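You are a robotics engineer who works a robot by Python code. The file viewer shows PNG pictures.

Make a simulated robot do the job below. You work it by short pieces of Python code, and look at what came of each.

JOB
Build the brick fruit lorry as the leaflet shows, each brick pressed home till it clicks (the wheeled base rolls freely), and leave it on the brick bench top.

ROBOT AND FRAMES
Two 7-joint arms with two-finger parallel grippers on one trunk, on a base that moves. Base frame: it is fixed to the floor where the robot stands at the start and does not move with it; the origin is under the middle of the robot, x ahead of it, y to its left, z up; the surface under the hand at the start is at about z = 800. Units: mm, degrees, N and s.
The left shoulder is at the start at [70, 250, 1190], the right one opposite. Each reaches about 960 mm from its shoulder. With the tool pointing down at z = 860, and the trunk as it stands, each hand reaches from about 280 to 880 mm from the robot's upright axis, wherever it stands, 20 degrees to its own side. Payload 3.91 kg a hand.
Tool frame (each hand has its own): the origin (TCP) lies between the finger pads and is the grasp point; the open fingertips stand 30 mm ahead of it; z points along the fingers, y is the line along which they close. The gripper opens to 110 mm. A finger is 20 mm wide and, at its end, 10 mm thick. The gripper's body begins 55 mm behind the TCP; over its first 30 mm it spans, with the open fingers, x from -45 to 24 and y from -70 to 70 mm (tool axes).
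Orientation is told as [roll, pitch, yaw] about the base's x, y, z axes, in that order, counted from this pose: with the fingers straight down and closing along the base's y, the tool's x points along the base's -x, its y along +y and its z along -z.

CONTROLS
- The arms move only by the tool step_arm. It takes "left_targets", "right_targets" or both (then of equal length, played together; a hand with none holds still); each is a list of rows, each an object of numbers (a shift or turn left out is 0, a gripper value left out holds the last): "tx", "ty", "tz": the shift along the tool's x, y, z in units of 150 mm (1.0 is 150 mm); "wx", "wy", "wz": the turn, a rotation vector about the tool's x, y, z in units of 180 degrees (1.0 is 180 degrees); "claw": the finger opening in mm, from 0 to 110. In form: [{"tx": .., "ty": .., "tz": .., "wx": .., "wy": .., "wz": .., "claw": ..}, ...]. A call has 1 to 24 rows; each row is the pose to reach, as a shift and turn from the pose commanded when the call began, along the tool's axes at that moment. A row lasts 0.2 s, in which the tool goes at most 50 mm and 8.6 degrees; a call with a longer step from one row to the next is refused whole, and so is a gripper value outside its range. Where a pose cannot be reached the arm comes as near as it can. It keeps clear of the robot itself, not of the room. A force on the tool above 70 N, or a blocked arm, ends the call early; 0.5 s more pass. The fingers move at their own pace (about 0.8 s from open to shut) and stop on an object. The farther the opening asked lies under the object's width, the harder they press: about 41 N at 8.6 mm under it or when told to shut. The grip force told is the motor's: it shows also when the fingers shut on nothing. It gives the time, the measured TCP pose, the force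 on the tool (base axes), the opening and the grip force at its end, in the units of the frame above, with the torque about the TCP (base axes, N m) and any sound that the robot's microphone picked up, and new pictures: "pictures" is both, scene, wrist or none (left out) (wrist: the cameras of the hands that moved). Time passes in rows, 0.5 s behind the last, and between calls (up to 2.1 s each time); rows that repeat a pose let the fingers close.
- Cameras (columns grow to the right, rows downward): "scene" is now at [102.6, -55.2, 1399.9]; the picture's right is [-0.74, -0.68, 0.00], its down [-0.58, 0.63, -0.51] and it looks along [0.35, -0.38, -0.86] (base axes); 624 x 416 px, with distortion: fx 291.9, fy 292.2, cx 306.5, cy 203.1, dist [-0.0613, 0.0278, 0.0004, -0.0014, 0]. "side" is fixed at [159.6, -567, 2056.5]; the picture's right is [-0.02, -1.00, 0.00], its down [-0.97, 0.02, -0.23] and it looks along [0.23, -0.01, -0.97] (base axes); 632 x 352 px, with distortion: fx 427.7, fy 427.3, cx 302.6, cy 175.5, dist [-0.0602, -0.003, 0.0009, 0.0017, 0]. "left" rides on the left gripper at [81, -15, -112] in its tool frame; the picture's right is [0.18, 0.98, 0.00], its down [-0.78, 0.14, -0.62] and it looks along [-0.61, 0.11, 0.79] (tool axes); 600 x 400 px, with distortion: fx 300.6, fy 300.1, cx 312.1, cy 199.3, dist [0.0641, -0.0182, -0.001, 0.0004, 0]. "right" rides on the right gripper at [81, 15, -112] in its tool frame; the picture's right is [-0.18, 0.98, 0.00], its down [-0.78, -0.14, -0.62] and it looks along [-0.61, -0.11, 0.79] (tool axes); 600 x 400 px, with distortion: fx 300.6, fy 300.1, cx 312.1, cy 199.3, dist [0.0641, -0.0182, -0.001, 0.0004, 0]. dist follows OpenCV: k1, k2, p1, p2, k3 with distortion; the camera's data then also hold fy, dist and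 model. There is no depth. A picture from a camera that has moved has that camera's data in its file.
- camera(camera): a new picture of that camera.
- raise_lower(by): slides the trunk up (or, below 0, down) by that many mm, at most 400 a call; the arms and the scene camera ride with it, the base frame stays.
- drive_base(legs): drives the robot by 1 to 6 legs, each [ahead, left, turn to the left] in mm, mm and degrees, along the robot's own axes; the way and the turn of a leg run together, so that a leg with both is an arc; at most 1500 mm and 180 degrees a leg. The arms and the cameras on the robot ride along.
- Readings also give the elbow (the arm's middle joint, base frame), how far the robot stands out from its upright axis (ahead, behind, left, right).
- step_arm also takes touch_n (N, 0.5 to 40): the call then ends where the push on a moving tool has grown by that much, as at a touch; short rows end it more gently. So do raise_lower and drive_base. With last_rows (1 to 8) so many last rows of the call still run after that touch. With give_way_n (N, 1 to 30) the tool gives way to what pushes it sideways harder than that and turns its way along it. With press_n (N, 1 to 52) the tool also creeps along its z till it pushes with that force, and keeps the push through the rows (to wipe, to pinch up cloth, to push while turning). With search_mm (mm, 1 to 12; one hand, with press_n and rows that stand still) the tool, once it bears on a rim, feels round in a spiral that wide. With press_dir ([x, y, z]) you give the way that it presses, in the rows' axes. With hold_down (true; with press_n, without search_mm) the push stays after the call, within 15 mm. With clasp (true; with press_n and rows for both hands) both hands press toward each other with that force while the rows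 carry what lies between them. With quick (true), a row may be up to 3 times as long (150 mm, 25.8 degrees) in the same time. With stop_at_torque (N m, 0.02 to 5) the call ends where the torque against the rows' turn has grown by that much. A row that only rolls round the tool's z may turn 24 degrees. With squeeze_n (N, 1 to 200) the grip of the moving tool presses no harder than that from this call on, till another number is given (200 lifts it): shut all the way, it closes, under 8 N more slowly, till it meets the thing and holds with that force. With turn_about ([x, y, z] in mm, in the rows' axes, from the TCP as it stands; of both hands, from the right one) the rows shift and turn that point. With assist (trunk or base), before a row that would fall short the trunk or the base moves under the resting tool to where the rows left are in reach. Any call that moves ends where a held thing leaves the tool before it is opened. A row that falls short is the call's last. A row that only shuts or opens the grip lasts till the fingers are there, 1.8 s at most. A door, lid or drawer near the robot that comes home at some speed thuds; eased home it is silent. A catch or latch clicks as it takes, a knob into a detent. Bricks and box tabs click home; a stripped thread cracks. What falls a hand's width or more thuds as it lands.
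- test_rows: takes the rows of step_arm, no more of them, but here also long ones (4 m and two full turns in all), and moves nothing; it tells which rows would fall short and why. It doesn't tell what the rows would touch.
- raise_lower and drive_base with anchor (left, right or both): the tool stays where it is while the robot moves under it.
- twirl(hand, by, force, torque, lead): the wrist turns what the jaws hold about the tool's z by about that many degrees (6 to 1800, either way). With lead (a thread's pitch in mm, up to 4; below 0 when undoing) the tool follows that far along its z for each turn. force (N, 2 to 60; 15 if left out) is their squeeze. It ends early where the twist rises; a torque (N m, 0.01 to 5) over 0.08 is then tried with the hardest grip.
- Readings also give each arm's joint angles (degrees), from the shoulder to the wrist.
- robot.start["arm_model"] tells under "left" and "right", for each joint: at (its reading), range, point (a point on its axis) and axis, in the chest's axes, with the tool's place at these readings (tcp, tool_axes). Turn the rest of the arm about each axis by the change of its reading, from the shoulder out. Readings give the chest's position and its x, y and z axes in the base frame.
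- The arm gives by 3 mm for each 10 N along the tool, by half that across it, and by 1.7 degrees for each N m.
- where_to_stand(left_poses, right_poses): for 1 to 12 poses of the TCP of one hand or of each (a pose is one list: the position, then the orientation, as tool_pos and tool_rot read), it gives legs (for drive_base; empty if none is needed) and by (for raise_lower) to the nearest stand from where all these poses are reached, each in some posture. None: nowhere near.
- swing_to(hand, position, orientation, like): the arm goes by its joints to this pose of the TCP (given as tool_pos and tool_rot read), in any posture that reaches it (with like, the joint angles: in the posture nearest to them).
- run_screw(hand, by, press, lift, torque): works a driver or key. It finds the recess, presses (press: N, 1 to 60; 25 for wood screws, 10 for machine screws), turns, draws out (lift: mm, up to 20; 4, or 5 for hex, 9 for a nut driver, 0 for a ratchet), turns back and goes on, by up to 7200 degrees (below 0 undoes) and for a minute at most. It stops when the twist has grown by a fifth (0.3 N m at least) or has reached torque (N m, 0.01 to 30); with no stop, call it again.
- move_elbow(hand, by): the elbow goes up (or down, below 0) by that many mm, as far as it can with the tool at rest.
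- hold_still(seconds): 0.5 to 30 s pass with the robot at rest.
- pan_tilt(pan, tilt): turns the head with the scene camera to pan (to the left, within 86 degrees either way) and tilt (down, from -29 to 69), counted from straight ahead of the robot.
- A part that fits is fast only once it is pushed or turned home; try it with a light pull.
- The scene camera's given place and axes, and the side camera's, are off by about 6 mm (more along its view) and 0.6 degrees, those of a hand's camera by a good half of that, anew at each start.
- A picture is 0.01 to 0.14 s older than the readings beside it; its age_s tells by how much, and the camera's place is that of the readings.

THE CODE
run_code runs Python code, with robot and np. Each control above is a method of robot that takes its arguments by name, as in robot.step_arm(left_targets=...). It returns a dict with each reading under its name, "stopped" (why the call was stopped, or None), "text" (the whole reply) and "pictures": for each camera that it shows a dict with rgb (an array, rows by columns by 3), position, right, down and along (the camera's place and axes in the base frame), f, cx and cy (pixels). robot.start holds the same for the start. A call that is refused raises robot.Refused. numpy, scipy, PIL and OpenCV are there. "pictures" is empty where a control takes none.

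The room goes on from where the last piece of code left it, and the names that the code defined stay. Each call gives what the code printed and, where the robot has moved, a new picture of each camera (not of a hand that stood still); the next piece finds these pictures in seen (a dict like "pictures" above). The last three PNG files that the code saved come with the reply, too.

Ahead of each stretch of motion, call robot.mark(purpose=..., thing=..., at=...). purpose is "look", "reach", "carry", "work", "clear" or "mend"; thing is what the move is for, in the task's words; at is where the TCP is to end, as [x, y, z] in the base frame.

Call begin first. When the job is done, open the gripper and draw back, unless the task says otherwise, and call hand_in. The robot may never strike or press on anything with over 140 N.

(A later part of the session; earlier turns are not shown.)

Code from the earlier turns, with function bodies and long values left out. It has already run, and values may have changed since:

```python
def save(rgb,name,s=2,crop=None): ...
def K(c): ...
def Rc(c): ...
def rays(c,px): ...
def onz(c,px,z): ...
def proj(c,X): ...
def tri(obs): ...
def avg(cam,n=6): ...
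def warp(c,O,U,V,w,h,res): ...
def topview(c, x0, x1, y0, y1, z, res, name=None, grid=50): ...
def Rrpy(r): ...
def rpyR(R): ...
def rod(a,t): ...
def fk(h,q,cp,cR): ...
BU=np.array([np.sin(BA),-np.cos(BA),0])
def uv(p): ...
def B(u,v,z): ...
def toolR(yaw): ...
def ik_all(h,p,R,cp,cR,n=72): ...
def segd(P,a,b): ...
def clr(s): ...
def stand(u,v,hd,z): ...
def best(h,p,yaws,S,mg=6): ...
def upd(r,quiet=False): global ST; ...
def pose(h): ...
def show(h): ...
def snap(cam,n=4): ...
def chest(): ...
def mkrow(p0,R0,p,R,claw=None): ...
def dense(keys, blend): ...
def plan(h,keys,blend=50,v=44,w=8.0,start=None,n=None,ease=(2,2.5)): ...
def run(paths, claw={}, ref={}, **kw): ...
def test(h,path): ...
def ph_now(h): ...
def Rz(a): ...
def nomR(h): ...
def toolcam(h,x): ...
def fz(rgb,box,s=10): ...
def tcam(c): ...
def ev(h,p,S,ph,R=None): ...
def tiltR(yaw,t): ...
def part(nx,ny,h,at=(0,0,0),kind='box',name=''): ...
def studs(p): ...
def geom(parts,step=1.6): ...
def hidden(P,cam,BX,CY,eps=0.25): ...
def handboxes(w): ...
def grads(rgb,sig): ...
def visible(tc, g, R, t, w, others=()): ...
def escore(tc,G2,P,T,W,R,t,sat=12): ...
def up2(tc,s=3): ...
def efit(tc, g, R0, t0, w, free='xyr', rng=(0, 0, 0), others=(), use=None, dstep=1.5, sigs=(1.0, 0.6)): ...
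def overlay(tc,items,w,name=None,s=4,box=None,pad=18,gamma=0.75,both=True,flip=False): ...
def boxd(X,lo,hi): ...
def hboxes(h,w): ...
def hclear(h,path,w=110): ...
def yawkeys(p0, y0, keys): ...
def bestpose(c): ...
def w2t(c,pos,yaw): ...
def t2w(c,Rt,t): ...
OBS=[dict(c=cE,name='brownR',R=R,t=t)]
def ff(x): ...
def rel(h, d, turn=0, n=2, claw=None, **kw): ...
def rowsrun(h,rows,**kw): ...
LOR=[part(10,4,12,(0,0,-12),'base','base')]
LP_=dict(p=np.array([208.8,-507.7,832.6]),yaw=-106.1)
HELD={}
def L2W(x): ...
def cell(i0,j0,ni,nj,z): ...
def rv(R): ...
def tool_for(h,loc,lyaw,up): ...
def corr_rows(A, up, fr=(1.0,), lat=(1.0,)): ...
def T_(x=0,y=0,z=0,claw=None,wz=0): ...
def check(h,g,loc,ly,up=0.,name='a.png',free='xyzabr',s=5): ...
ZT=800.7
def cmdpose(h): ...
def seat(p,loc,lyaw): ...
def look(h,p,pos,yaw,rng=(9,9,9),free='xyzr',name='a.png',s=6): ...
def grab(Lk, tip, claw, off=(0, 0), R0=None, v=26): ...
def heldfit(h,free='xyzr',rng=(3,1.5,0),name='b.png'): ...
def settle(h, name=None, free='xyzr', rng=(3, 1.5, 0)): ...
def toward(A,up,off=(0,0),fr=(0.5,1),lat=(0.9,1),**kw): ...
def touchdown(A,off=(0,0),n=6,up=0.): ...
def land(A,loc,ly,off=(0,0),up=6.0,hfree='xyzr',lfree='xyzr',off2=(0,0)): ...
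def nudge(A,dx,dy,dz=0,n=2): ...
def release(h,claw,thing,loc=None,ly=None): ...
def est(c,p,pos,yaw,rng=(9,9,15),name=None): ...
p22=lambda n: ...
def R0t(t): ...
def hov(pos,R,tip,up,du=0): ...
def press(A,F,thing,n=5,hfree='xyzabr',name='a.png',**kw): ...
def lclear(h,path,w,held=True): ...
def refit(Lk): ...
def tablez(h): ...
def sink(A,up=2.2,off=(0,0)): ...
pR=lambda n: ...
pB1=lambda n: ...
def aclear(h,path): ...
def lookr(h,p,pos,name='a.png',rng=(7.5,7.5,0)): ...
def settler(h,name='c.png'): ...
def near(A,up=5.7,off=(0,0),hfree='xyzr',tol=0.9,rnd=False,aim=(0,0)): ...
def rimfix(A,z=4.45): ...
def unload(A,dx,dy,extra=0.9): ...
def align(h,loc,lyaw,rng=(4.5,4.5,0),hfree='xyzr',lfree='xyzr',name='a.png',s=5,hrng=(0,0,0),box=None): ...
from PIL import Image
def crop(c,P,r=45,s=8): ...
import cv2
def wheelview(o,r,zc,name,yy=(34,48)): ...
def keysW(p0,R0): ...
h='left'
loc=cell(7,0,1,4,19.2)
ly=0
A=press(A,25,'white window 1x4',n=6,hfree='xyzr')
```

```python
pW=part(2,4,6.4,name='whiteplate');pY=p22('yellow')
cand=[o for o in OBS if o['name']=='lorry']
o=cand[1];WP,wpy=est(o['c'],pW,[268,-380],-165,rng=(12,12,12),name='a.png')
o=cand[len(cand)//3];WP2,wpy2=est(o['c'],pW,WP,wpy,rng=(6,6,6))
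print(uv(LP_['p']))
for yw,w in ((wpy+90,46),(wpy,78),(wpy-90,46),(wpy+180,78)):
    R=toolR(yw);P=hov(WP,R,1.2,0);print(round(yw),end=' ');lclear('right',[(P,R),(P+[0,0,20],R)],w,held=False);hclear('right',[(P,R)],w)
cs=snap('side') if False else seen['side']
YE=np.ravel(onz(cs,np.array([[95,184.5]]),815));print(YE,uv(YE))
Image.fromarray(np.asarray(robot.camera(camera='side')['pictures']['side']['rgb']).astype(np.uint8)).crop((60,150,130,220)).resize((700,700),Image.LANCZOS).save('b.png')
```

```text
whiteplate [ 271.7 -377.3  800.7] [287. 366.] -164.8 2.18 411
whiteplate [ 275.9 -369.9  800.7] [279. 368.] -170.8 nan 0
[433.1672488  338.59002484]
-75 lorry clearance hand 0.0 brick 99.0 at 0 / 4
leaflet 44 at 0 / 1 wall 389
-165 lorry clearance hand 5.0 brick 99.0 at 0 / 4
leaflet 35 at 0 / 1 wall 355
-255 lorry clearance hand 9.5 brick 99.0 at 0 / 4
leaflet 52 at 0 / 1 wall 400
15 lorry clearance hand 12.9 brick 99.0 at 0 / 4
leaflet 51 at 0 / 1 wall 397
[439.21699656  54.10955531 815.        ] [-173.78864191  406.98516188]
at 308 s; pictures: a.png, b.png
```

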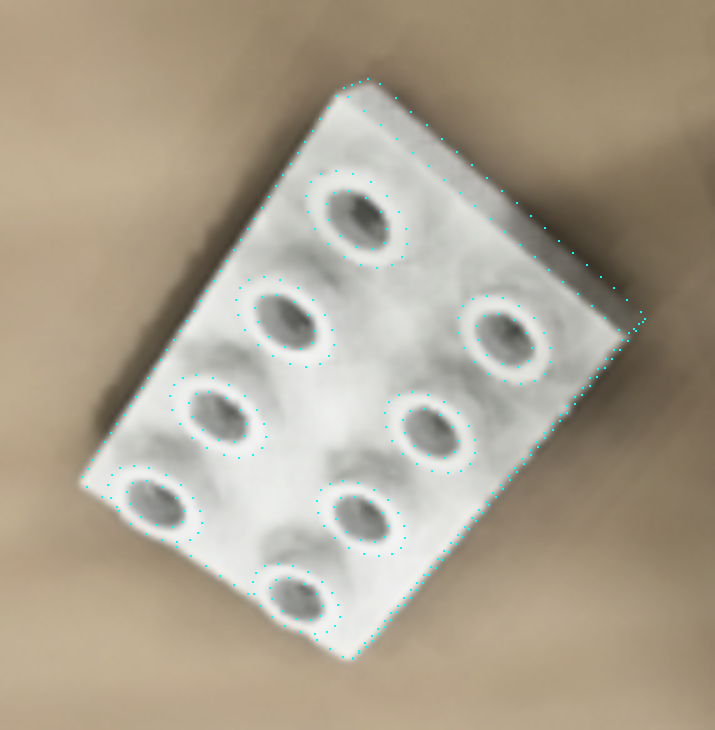

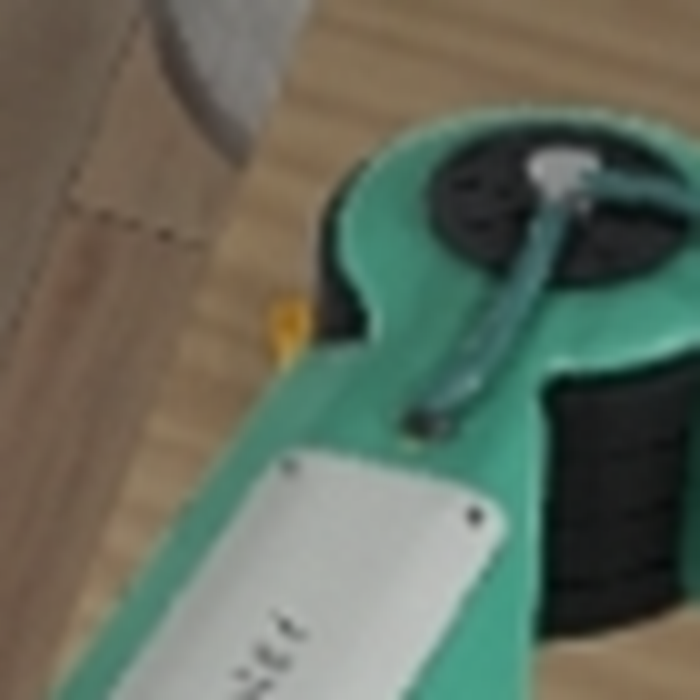

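```python
W=Image.new('RGB',(1500,1000));k=0
for n in ['sd','cd','sc','cs','lc','cL0','cWin','cRed','cOR','cB2','cT','c1','c2']:
    c=globals()[n];P=np.r_[YE[:2],815.]
    try: u=proj(c,P[None])[0]
    except Exception as ex: continue
    d=np.dot(P-c['position'],c['along'])
    if d>0 and 0<u[0]<c['rgb'].shape[1] and 0<u[1]<c['rgb'].shape[0] and k<6:
        print(n,u.round(),round(d));r=int(max(14,300*50/d))
        W.paste(Image.fromarray(np.asarray(c['rgb']).astype(np.uint8)).crop((int(u[0])-r,int(u[1])-r,int(u[0])+r,int(u[1])+r)).resize((500,500),Image.BICUBIC),(500*(k%3),500*(k//3)));k+=1
W.save('b.png')
```

```text
sd [ 95. 184.] 1269
cd [ 95. 184.] 1269
sc [146. 289.] 578
cs [ 95. 184.] 1269
c1 [178. 307.] 724
at 308 s; pictures: b.png
```

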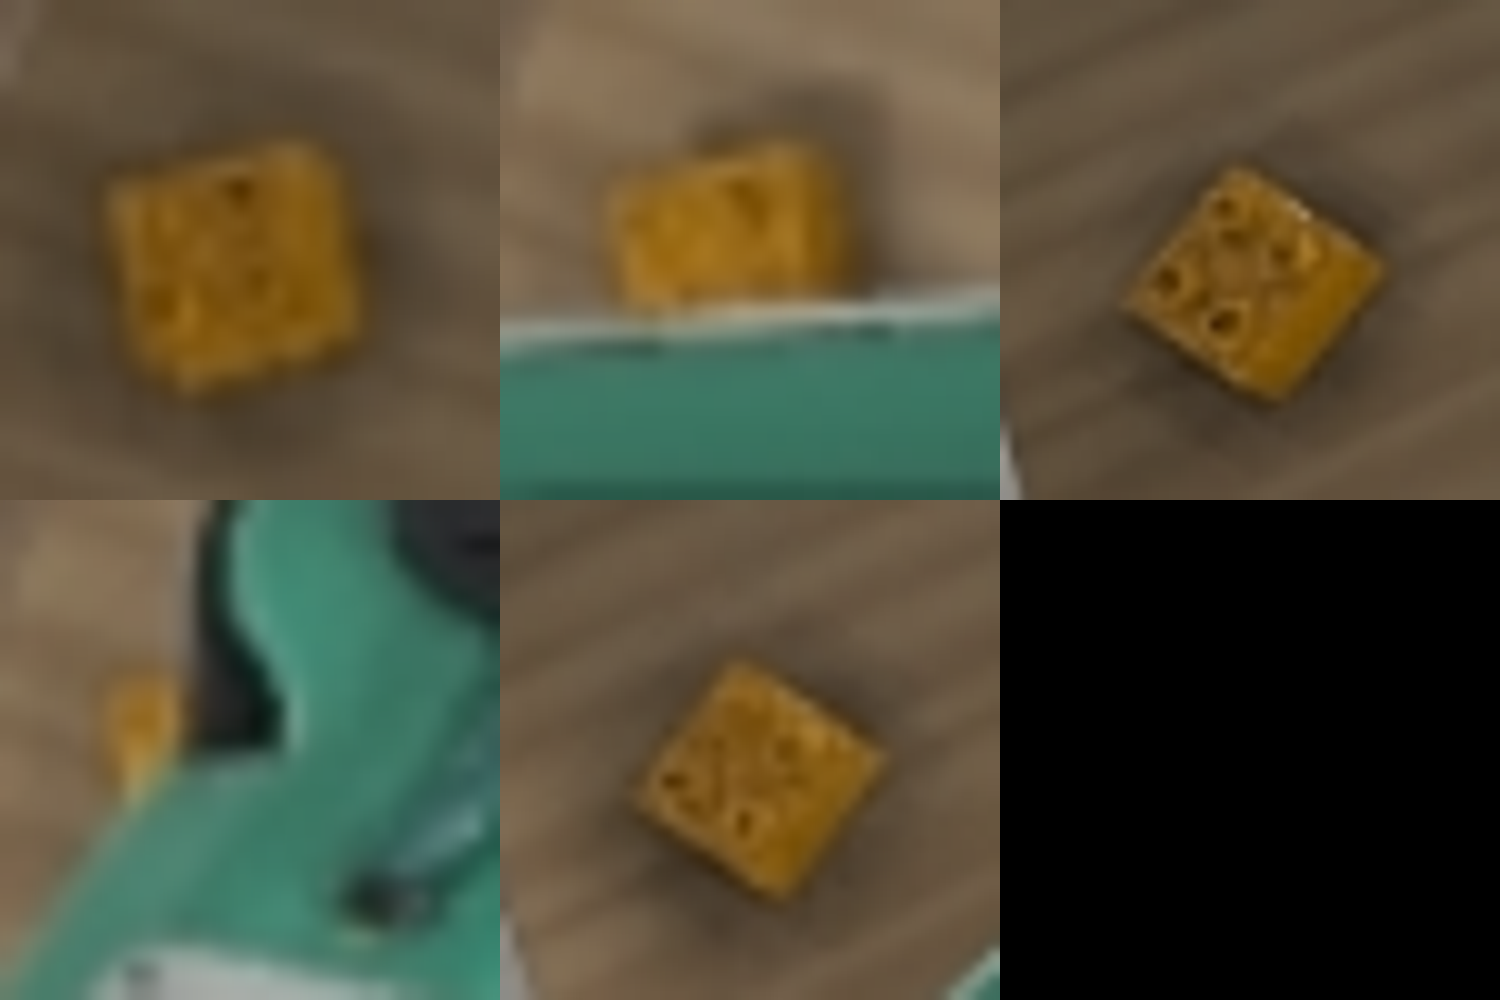

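```python
YE=np.r_[YE[:2]+[0,2],ZT];yey=-77.
release('left',78,'white window 1x4',loc,ly)
p0,R0=pose('left')
Rg=toolR(yey);Ph=hov(YE,Rg,6,45)
keys=[(p0+[0,0,55]-8*BU,R0),(B(300,348,968),tiltR(-102,-15)),(B(-100,395,915),Rg),(Ph+[0,0,6],Rg),(Ph,Rg)]
path=plan('left',keys,blend=45,ease=(2,3))
print(len(path));hclear('left',path,78);lclear('left',path,78,held=False)
robot.mark(purpose='reach',thing='yellow 2x2 brick',at=Ph.round().tolist())
r=run({'left':path},claw={'left':[78]*6+[52]})
Lk=look('left',pY,YE,yey,rng=(12,12,12))
```

```text
left [196.4, -539.1, 903.5] [0.0, -20.4, -106.4] F [0.2, -0.1, 0.3] T [0.01, 0.0, 0.0] w 77.4 g 0.0 t 309.0
18
leaflet 65 at 11 / 18 wall 348
lorry clearance hand 7.1 brick 99.0 at 0 / 52
["left joints allow a turn about the tool's z of: [140.0, -200.0]"]
left [440.8, 57.0, 883.8] [0.2, 0.0, -77.0] F [0.5, 0.9, 0.4] w 51.5 g 0.0 q [52.1, 83.1, -96.2, 104.0, 71.3, -49.0, -32.3] el [228.2, 233.7, 1324.6] chest [-68.4, -347.1, 1366.4] t 313.8
brick in tool [ 4.92  0.32 83.91] world [440.4  62.3 799.7] -76.59 score 1.95 236
at 314 s; pictures: scene, left, side, a.png
```

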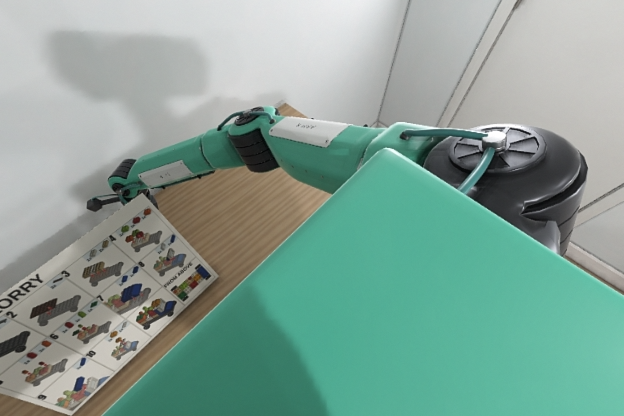

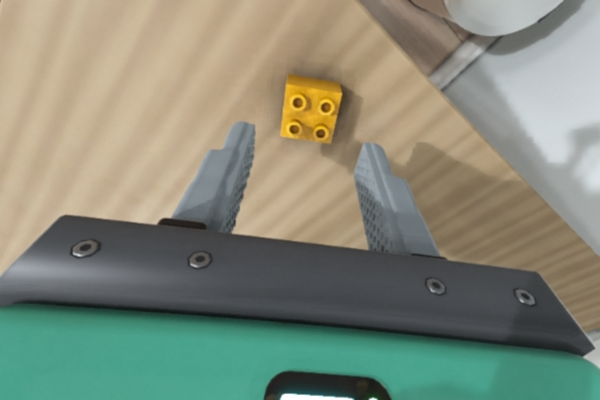

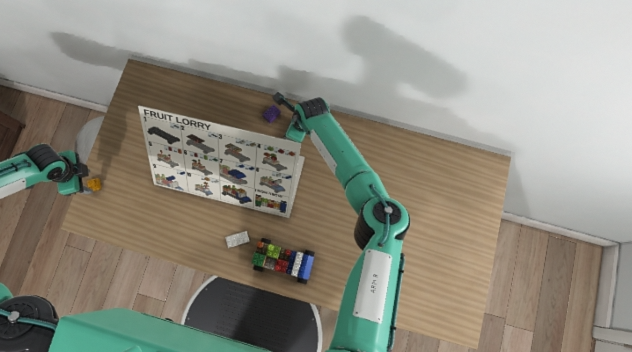

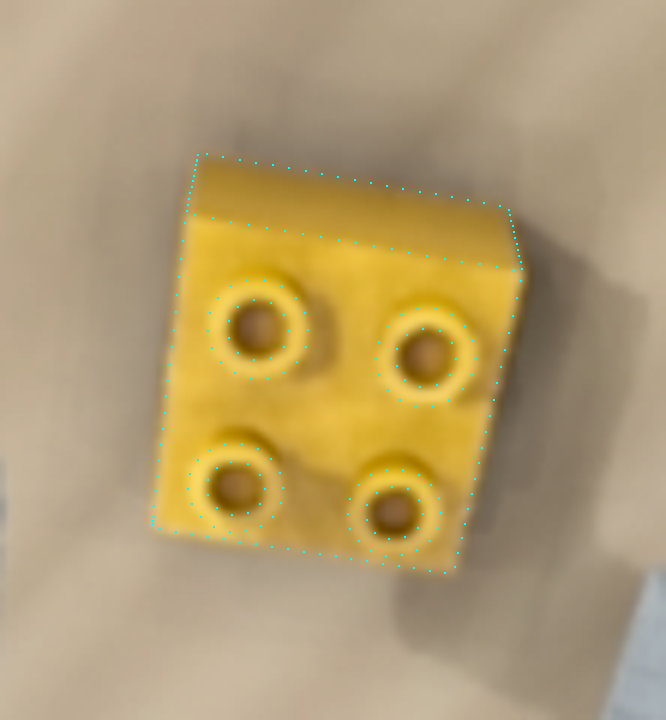

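```python
refit(Lk)
r=grab(Lk,6.5,18)
settle('left')
h='right';loc=cell(6,0,1,4,38.4);ly=0
p0,R0=pose(h)
Pt,Rt=tool_for(h,loc+[0,0,0],ly,33);print(uv(Pt),Pt[2])
keys=[(p0+[0,0,35]+10*BU,R0),(B(470,715,910),R0),(B(575,665,935),Rt),(B(570,430,968),Rt),(Pt+[0,0,22]+8*BU,Rt),(Pt,Rt)]
path=plan(h,keys,blend=50,ease=(2,4.5))
print(len(path));hclear(h,path,64);lclear(h,path,62);aclear(h,path[:10]);test(h,path)
print([tuple(int(x) for x in uv(p).round())+(int(p[2]),) for p,R in path])
```

```text
refit [ 5.31  0.25 82.87] [440.2  62.6 800.7] -76.62
leaflet 155 at 3 / 4 wall 348
left [439.7, 62.0, 837.3] [-0.4, -0.2, -76.6] F [-0.2, -0.5, 0.9] T [-0.02, 0.03, -0.04] w 30.4 g 40.8 t 315.7
held [-8.10e-01  2.00e-02  3.67e+01] moved [-0.81  0.02  0.2 ] [-0.29  0.12  0.21] 1.86 202
[462.07046261 338.29383742] 943.6053569830165
18
leaflet 63 at 0 / 18 wall 47
lorry clearance hand 19.0 brick 9.9 at 51 / 52
arm axis to leaflet [66, 88, 117, 144, 170, 197, 215, 218, 221, 232]
every row is in reach
[(364, 720, 855), (389, 719, 879), (428, 717, 895), (467, 711, 907), (505, 698, 918), (542, 680, 927), (568, 649, 936), (574, 609, 942), (573, 568, 948), (572, 526, 954), (571, 485, 960), (565, 444, 965), (544, 408, 967), (514, 379, 966), (490, 356, 965), (471, 341, 960), (464, 338, 948), (462, 338, 943)]
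at 316 s; pictures: scene, left, side
```

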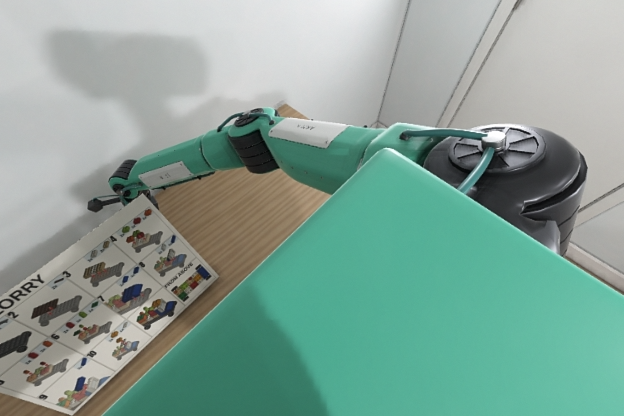

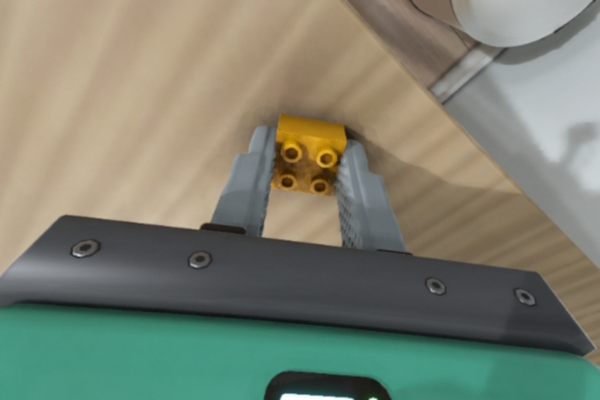

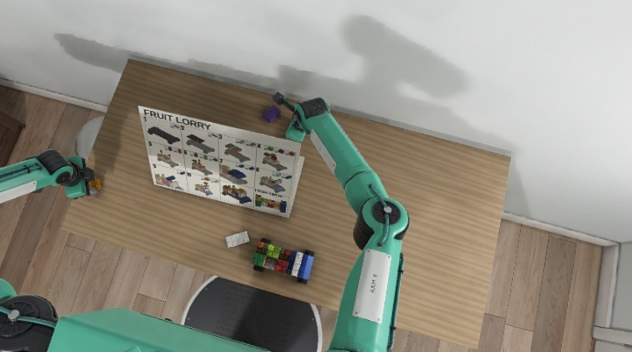

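```python
Pt,Rt=tool_for(h,loc+[-5,0,0],ly,19)
keys=[(p0+[0,0,35]+10*BU,R0),(B(470,715,910),R0),(B(570,660,935),Rt),(B(562,430,966),Rt),(Pt+[0,0,36]+6*BU,Rt),(Pt+[0,0,15],Rt),(Pt,Rt)]
path=plan(h,keys,blend=50,ease=(2,5))
print(len(path));hclear(h,path,64);lclear(h,path,62)
print([tuple(int(x) for x in uv(p).round())+(int(p[2]),) for p,R in path[-7:]])
robot.mark(purpose='carry',thing='blue 1x4 brick',at=tool_for(h,loc,ly,0)[0].round().tolist())
r=run({h:path})
A=align(h,loc,ly,rng=(6,6,0),box=(160,0,480,260))
```

```text
18
leaflet 63 at 0 / 18 wall 47
lorry clearance hand 10.3 brick 5.1 at 51 / 52
[(549, 426, 964), (522, 393, 965), (493, 366, 965), (470, 346, 962), (458, 338, 948), (457, 338, 934), (457, 338, 929)]
["right joints allow a turn about the tool's z of: [230.0, -210.0]"]
right [201.6, -531.6, 929.8] [0.2, 17.5, -107.2] F [-0.7, 0.1, 0.6] w 62.3 g 40.7 q [52.7, 45.2, -100.5, 130.0, -135.4, 63.3, 2.1] el [71.1, -934.1, 1184.3] chest [-68.1, -347.3, 1366.0] t 319.7
held [-7.16 -0.04 39.09] moved [ 0.02  0.   -0.17] [-0.02  0.    0.05] 2.04 235
lorry [ 206.2 -510.8  833.6] -106.45 shift(l) [0.4 1.1 1. ] 1.87 1377
brick off target (lorry axes) [-7.22  1.58 18.32] yaw -0.78
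at 320 s; pictures: scene, right, side, a.png
```

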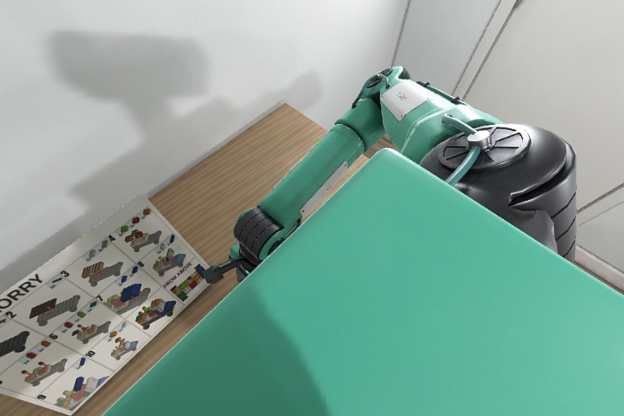

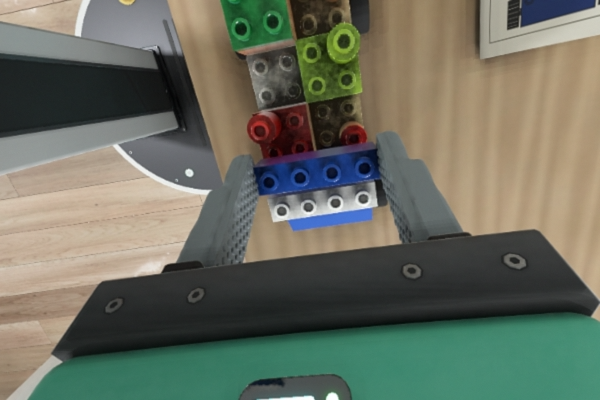

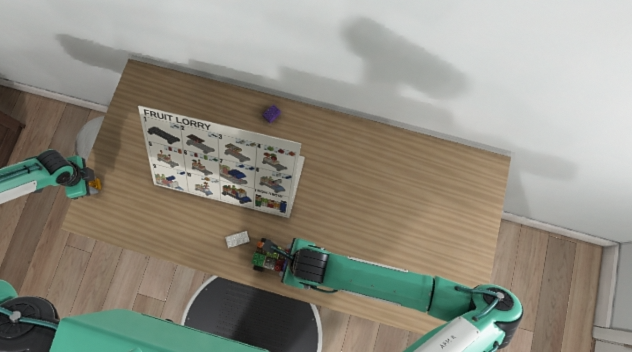

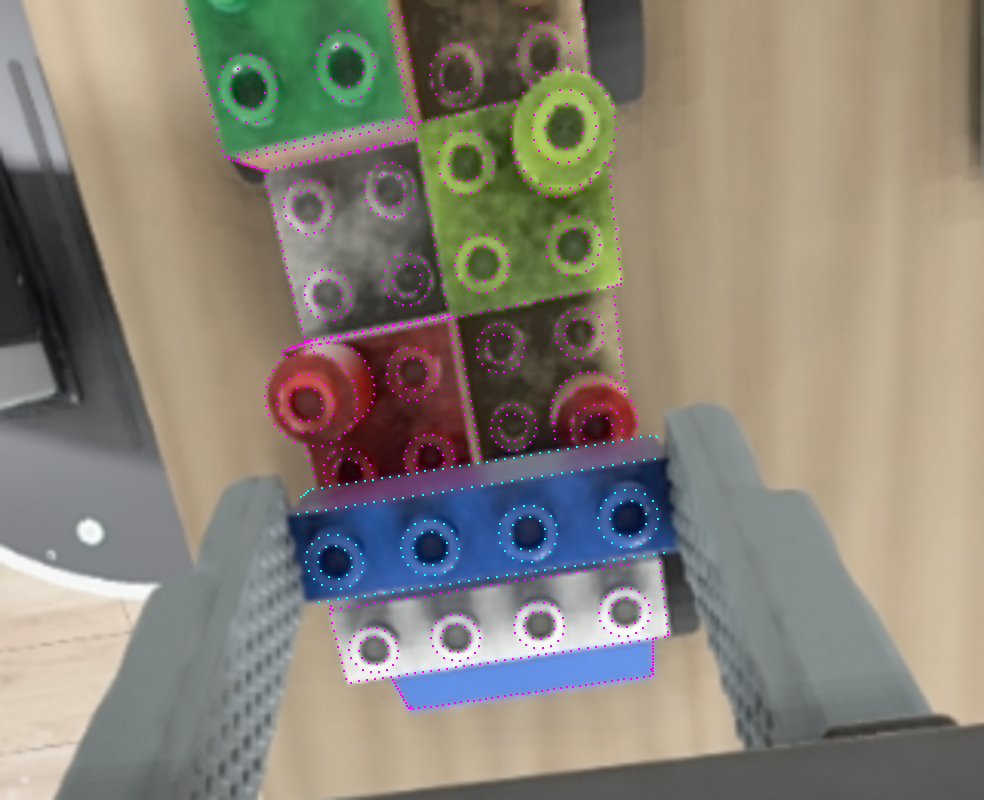

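```python
r=toward(A,10,(-0.7,0.1),fr=(0.25,0.6,1),lat=(0.6,0.95,1))
A=align(h,loc,ly,rng=(0,0,0),box=(200,20,440,240))
```

```text
right [196.9, -538.2, 921.0] [0.0, 17.3, -106.5] F [-0.6, -0.2, -0.1] T [0.0, 0.0, -0.04] w 62.3 g 41.1 t 320.7
held [-7.47 -0.1  39.72] moved [-0.31 -0.06  0.63] [-0.02  0.    0.07] 2.03 237
lorry [ 204.9 -510.3  832.5] -106.49 shift(l) [-0.1 -1.4 -0.1] 1.85 1568
brick off target (lorry axes) [ 0.58 -0.94 10.43] yaw 0.04
at 321 s; pictures: scene, right, side, a.png
```

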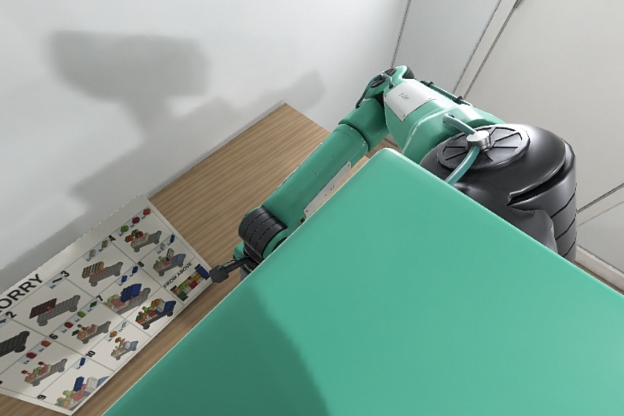

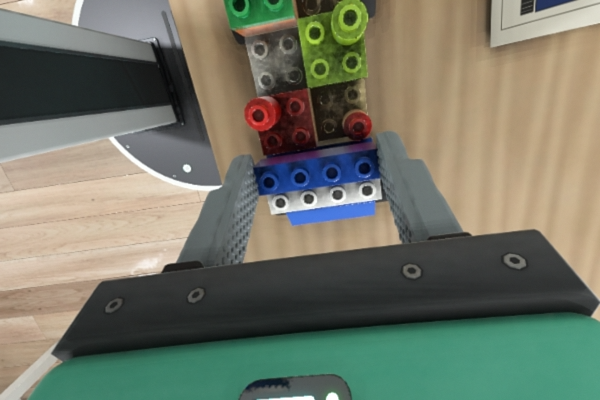

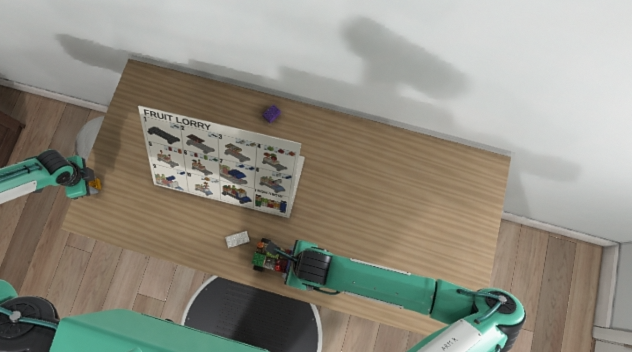

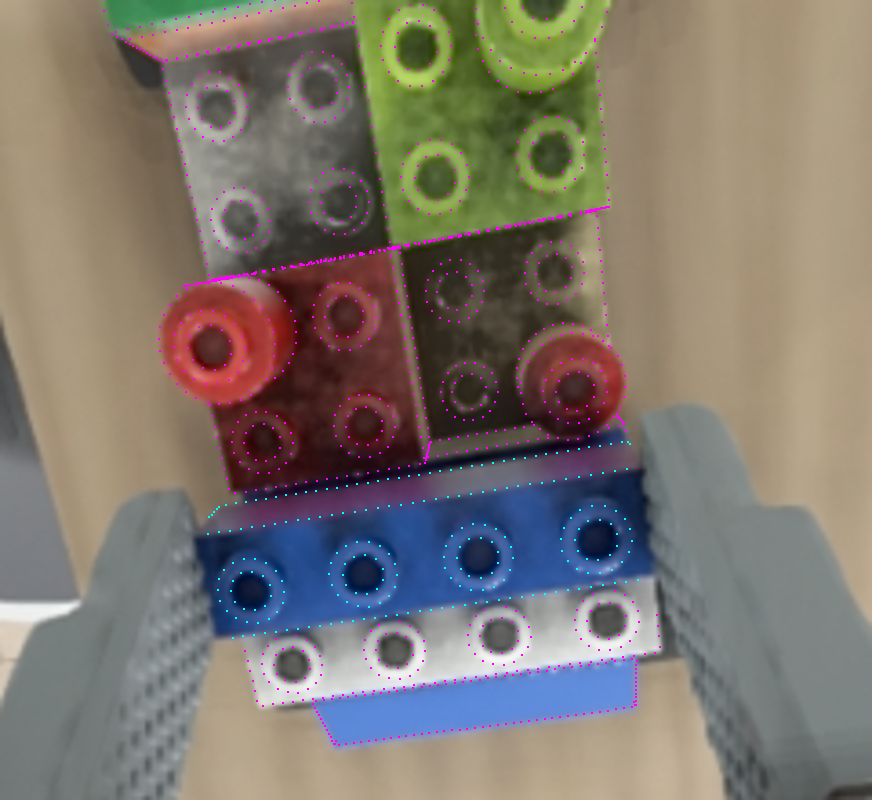

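```python
r=toward(A,5.3,(0.75,0),fr=(0.25,0.7,1),lat=(0.8,1,1))
A=align(h,loc,ly,rng=(0,0,0),name=None)
```

```text
right [197.2, -538.0, 916.3] [0.2, 17.3, -106.2] F [-0.4, 0.0, 1.5] T [0.05, -0.02, -0.02] w 62.3 g 40.9 t 321.8
held [-7.52 -0.09 39.76] moved [-0.06  0.01  0.04] [-0.04  0.    0.14] 2.01 210
lorry [ 205.2 -511.3  832.3] -106.34 shift(l) [ 0.9  0.6 -0.3] 1.89 1449
brick off target (lorry axes) [-0.08 -0.13  5.53] yaw -0.04
at 322 s; pictures: scene, right, side
```

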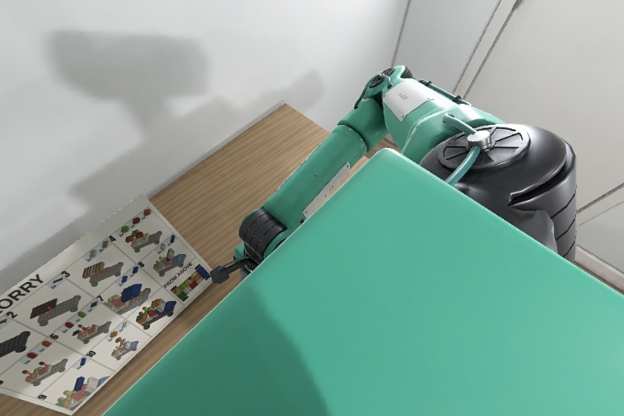

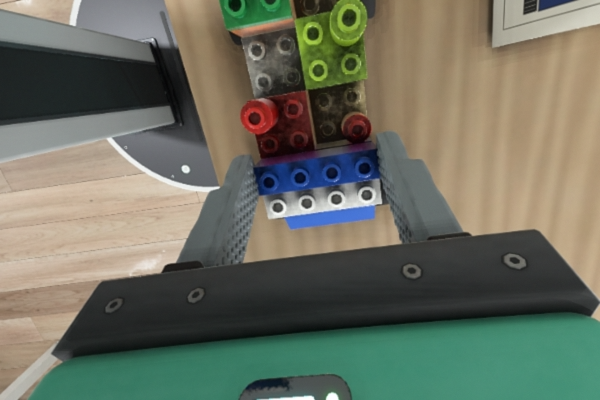

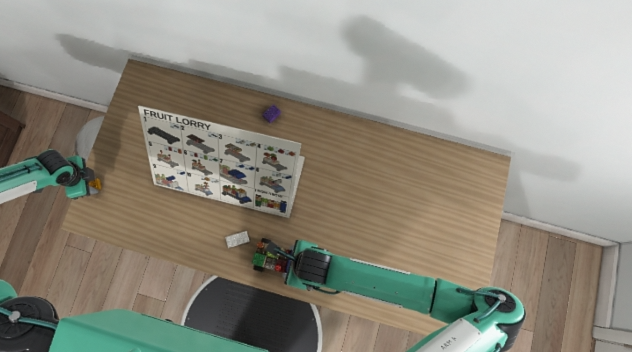

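```python
r=sink(A,2.6,off=(0.5,0))
A=align(h,loc,ly,rng=(0,0,0),box=(200,20,440,240))
```

```text
right [195.9, -538.6, 917.7] [0.3, 17.5, -106.2] F [0.2, -0.3, 7.5] T [0.01, -0.21, 0.01] w 62.3 g 40.8 t 322.9
held [-7.51 -0.09 39.73] moved [ 0.01  0.   -0.03] [-0.04  0.    0.13] 1.99 210
lorry [ 203.7 -511.3  833.5] -106.36 shift(l) [ 0.4 -1.5  0.9] 1.88 1549
brick off target (lorry axes) [-0.09 -0.09  5.37] yaw -0.03
at 323 s; pictures: scene, side, a.png
```

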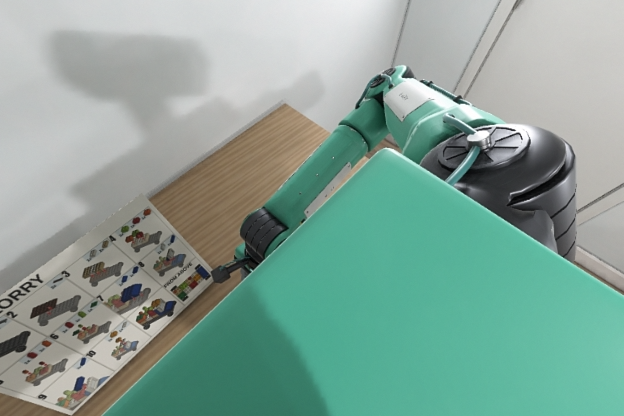

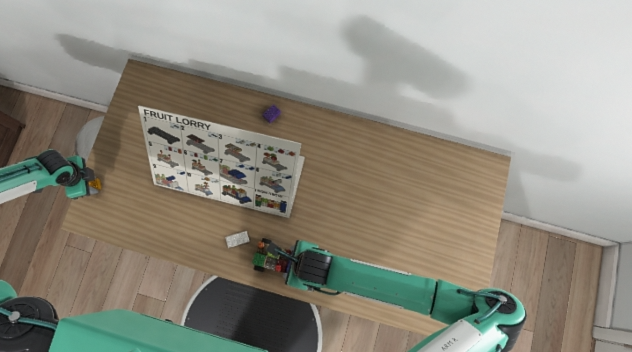

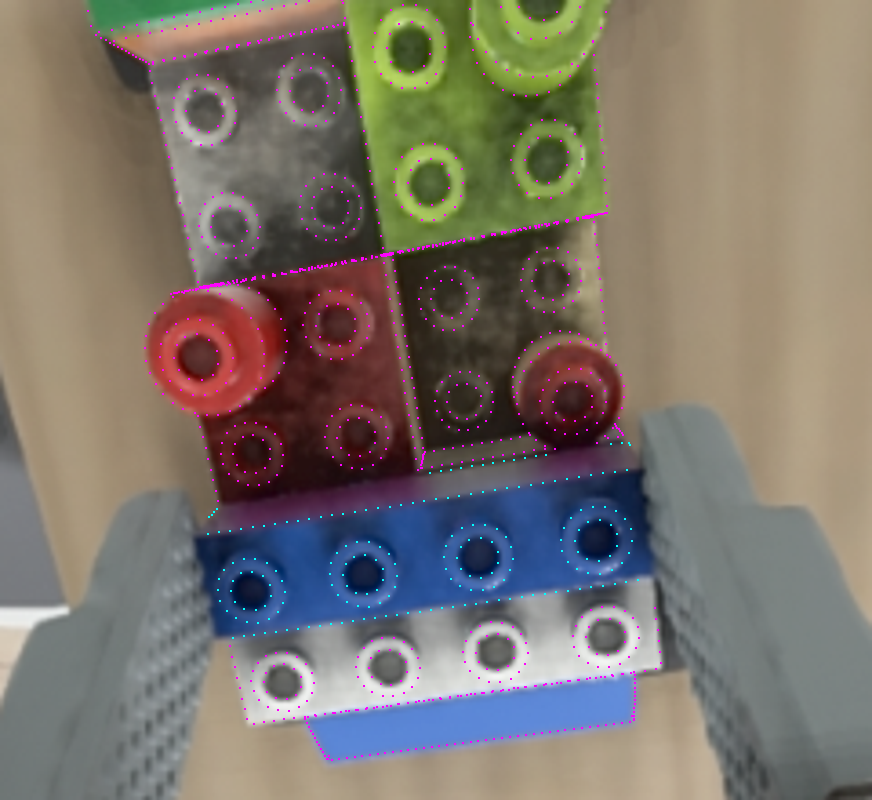

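```python
Fs=[];Ts=[]
for i in range(12):
    r=robot.camera(camera='right')
    if 'right_contact_force' in r: Fs.append(r['right_contact_force']);Ts.append(r['right_wrist_torque'])
print(len(Fs),list(r.keys())[:8])
if Fs:
    F=np.mean(Fs,0);T=np.mean(Ts,0);print(F,T,np.std(Ts,0))
    rz=-0.039;rx=(rz*F[0]-T[1])/F[2];ry=(T[0]+rz*F[1])/F[2];print('contact from TCP, lorry axes',(Rz(-LP_['yaw'])@[rx,ry,0]*1000).round(1))
H=HELD['right'];print(rv(A['Rl'].T@H['R']))
c=A['c'];tc=tcam(c)
Rl,tl,s2,n2=efit(tc,geom(LOR),A['Rl'],A['tl'],c['w'],'xyzabr',others=[(H['g'],H['R'],H['t'])]);print(rv(A['Rl'].T@Rl),s2)
Rh,th,s1,n1=efit(tc,H['g'],H['R'],H['t'],c['w'],'xyzabr',others=[(geom(LOR),Rl,tl)]);print(rv(Rl.T@Rh),Rl.T@(th-tl)-loc)
```

```text
0 ['stopped', 'text', 'taken', 'pictures']
[ 0.37545096  0.08055371 -0.03029763]
[-0.27010126 -0.00523163 -0.02053544] 1.8889525404021539
[-0.24815925 -0.12510926 -0.22706501] [ 0.05641207 -0.45991193  5.13442453]
at 323 s; pictures: none, as the robot has not moved
```

```python
robot.mark(purpose='mend',thing='blue 1x4 brick',at=tool_for(h,loc,ly,0)[0].round().tolist())
r=unload(A,0.7,0.0,extra=0.7)
A=align(h,loc,ly,rng=(0,0,0),name=None)
```

```text
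right [196.5, -539.5, 918.2] [0.0, 17.2, -106.4] F [-0.2, 0.4, -0.1] T [0.02, -0.02, 0.0] w 62.3 g 40.7 t 323.7
held [-7.51 -0.1  39.73] moved [-0.   -0.01  0.  ] [-0.03  0.    0.1 ] 2.0 213
lorry [ 204.3 -512.4  832.3] -106.51 shift(l) [ 0.9  0.9 -0.3] 1.9 1453
brick off target (lorry axes) [-0.02  0.23  6.8 ] yaw 0.05
at 324 s; pictures: scene, side
```

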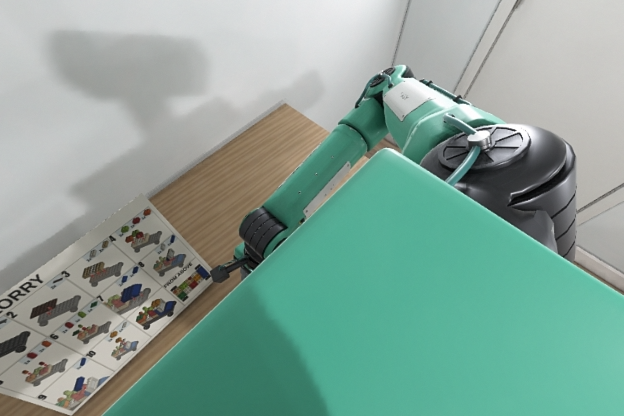

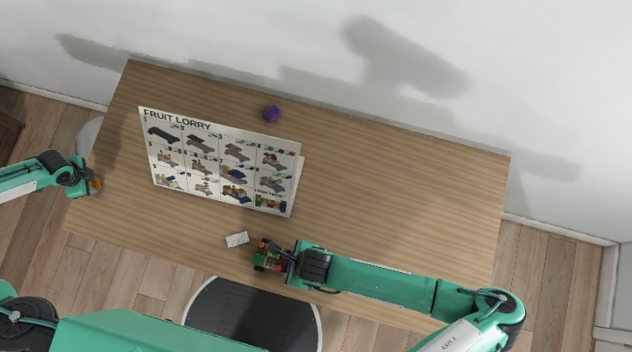

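```python
c=snap('right',8);tc=tcam(c);w=c['w']
S=9;x0,y0,x1,y1=225,125,405,235
im=cv2.resize(np.clip(c['rgb'],0,255).astype(np.uint8)[y0:y1,x0:x1],None,fx=S,fy=S,interpolation=cv2.INTER_CUBIC)
im=np.clip((im/255.)**0.7*255,0,255).astype(np.uint8)
def dots(P,col):
    for u in proj(tc,np.array(P,float)): cv2.circle(im,(int((u[0]-x0+0.5)*S),int((u[1]-y0+0.5)*S)),1,col,-1)
z=np.linspace(0,30,31)
for s in(-1,1):
    for x in(-10,10): dots(np.c_[np.full(31,x),np.full(31,s*w/2),z],(255,255,0))
    dots(np.c_[np.linspace(-10,10,21),np.full(21,s*w/2),np.full(21,30)],(255,255,0))
Image.fromarray(im).save('b.png')
```

```text
at 324 s; pictures: b.png
```

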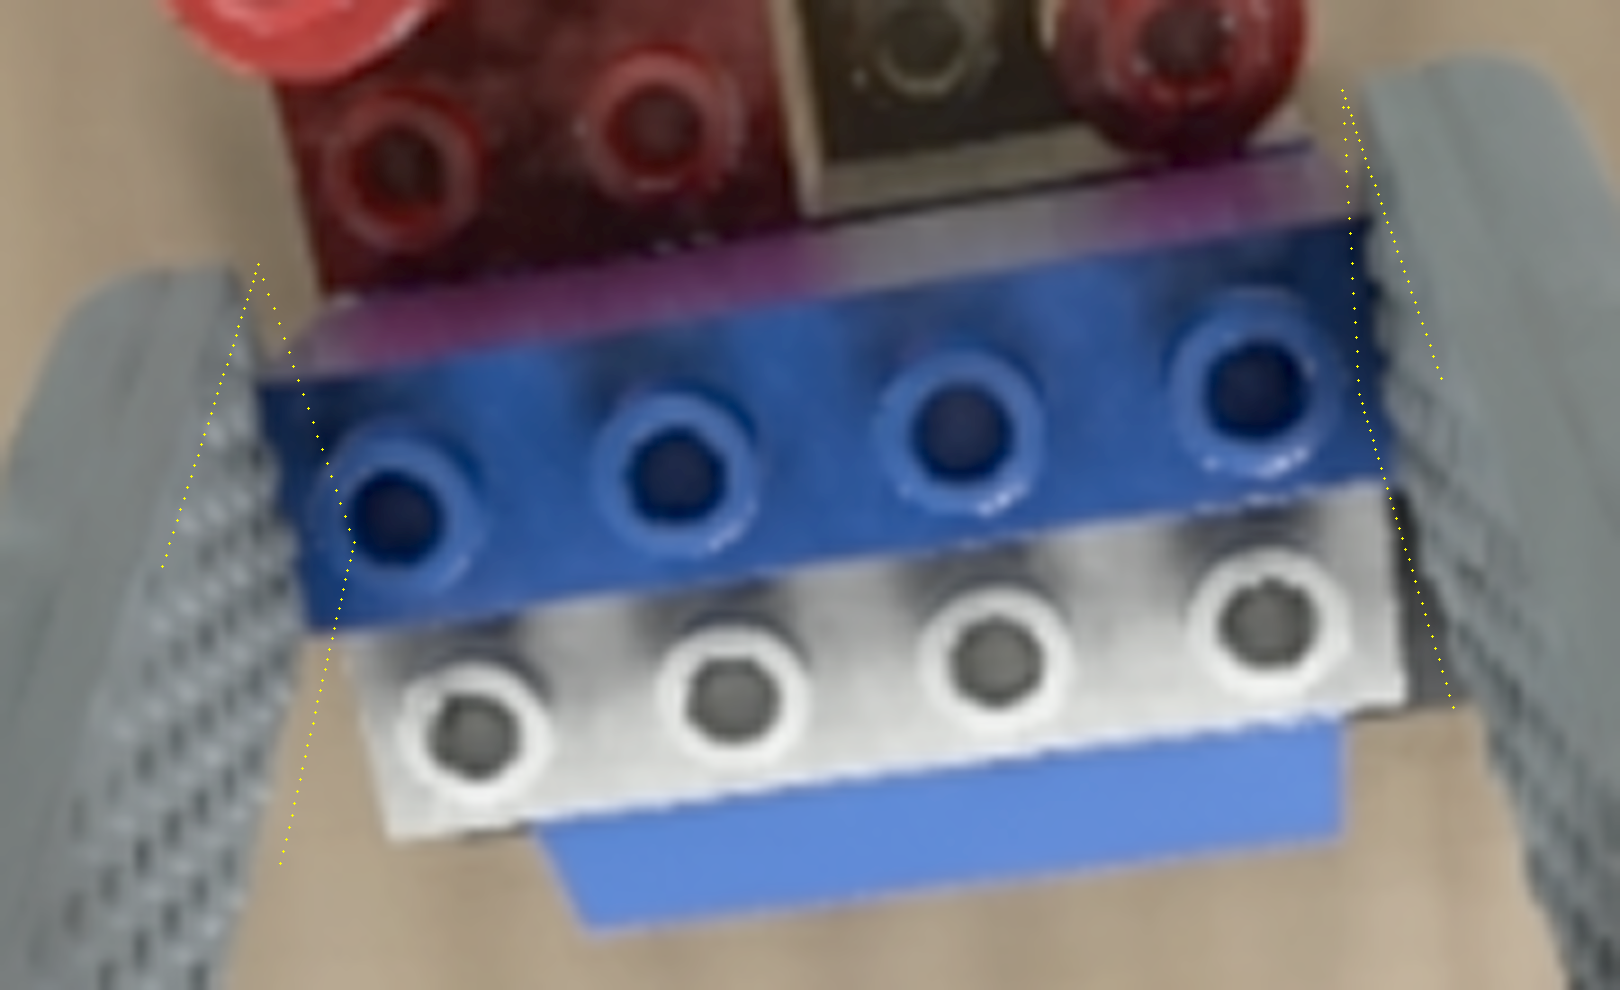

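```python
rows=[T_(*(A['Rl']@np.array(d))) for d in [(0.5,-0.1,0),(1.0,-0.15,-0.2),(1.3,-0.15,-1.2),(1.6,-0.15,-2.5),(1.8,-0.15,-3.8)]]
r=rowsrun(h,rows)
A=align(h,loc,ly,rng=(2,0,0),name=None)
```

```text
right [195.9, -541.6, 915.0] [0.1, 17.2, -106.4] F [0.5, -0.8, 0.5] T [0.01, -0.09, -0.01] w 62.3 g 40.9 t 325.0
held [-7.55 -0.1  39.83] moved [-0.04 -0.    0.1 ] [-0.05  0.    0.15] 2.02 209
lorry [ 204.1 -514.2  833.5] -106.36 shift(l) [1.8 0.3 0.9] 1.85 1491
brick off target (lorry axes) [ 0.52 -0.09  2.61] yaw -0.19
at 325 s; pictures: scene, right, side
```

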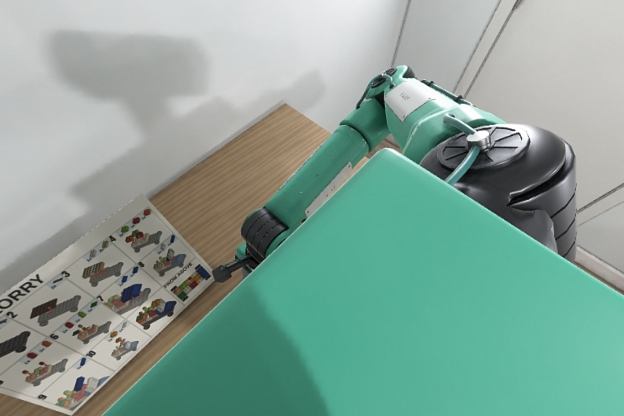

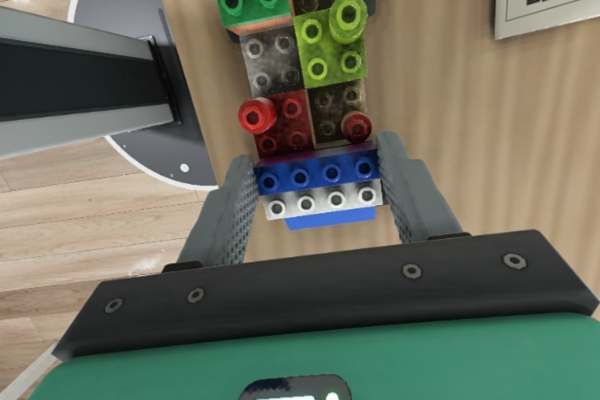

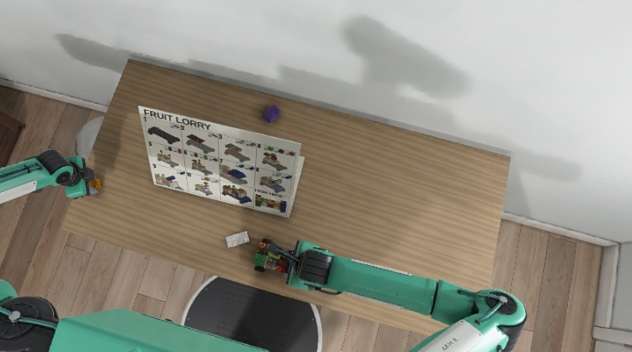

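```python
A=press(A,25,'blue 1x4 brick',n=6,hfree='xyzr');print(A['click'])
```

```text
['heard: click']
right [197.0, -541.7, 911.3] [-0.1, 17.6, -106.3] F [0.7, 1.2, 26.4] T [0.0, 0.22, -0.03] w 62.3 g 40.6 t 326.5
held [-7.18 -0.05 39.17] moved [ 0.37  0.06 -0.66] [-0.06  0.    0.18] 2.16 155
lorry [ 204.6 -513.9  833.5] -106.32 shift(l) [-0.4  0.5  0.9] 1.91 1500
brick off target (lorry axes) [ 0.31 -0.04 -0.26] yaw -0.1
True
at 327 s; pictures: scene, right, side, a.png
```

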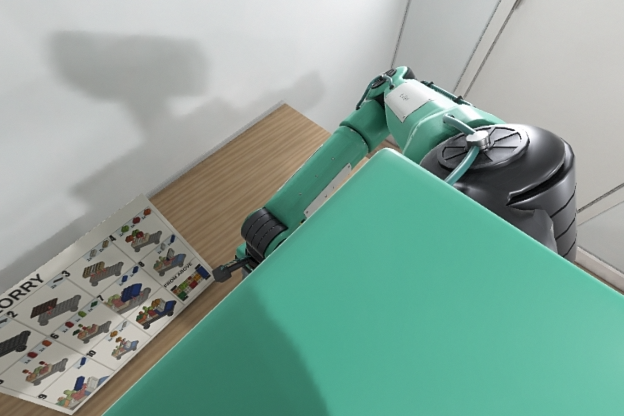

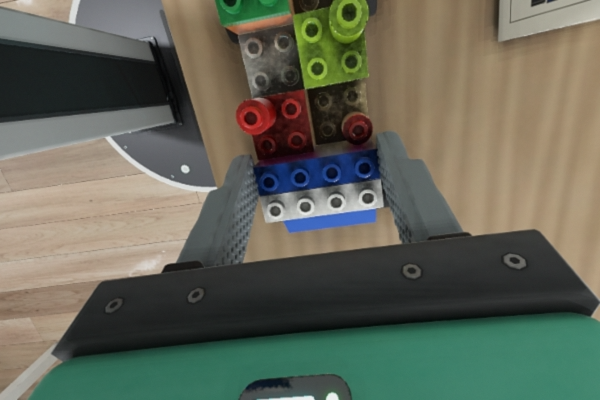

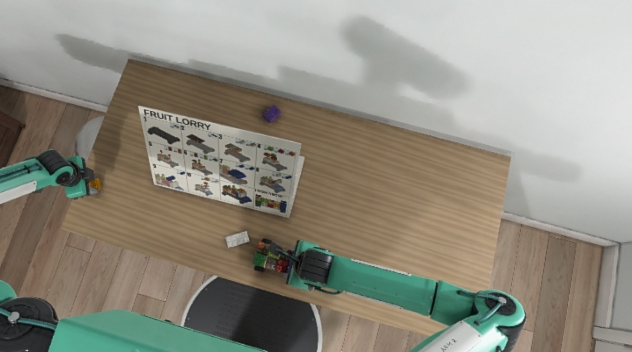

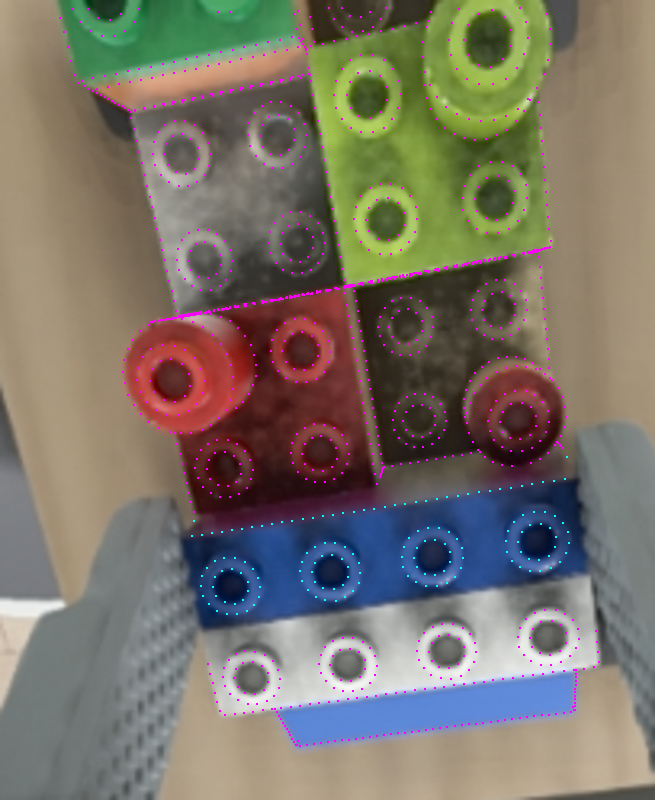

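```python
p0,R0=pose('right')
Rg=tiltR(wpy,-2);Ph=hov(WP,Rg,1.5,42)
def keysP(p0,R0): return [(p0+[0,0,48],R0),(B(350,358,957),tiltR(-145,4)),(Ph+[0,0,40]+8*BU,Rg),(Ph,Rg)]
path=plan('right',keysP(p0,R0),blend=35,ease=(2,3.5))
full=path+[(Ph-[0,0,42],Rg)]
print(len(path));hclear('right',full,78);lclear('right',path[1:],78,held=False);lclear('right',full[-2:],78,held=False);aclear('right',full[::2]);test('right',full)
print([tuple(int(x) for x in uv(p).round())+(int(p[2]),) for p,R in path])
```

```text
12
leaflet 30 at 12 / 13 wall 349
lorry clearance hand 19.3 brick 99.0 at 0 / 31
lorry clearance hand 6.7 brick 99.0 at 0 / 4
arm axis to leaflet [269, 273, 263, 243, 214, 197, 177]
every row is in reach
[(466, 339, 927), (454, 341, 954), (437, 344, 958), (415, 348, 958), (392, 351, 957), (369, 355, 956), (348, 358, 950), (325, 362, 937), (306, 365, 920), (293, 366, 901), (288, 367, 881), (287, 367, 874)]
at 327 s; pictures: scene, side
```

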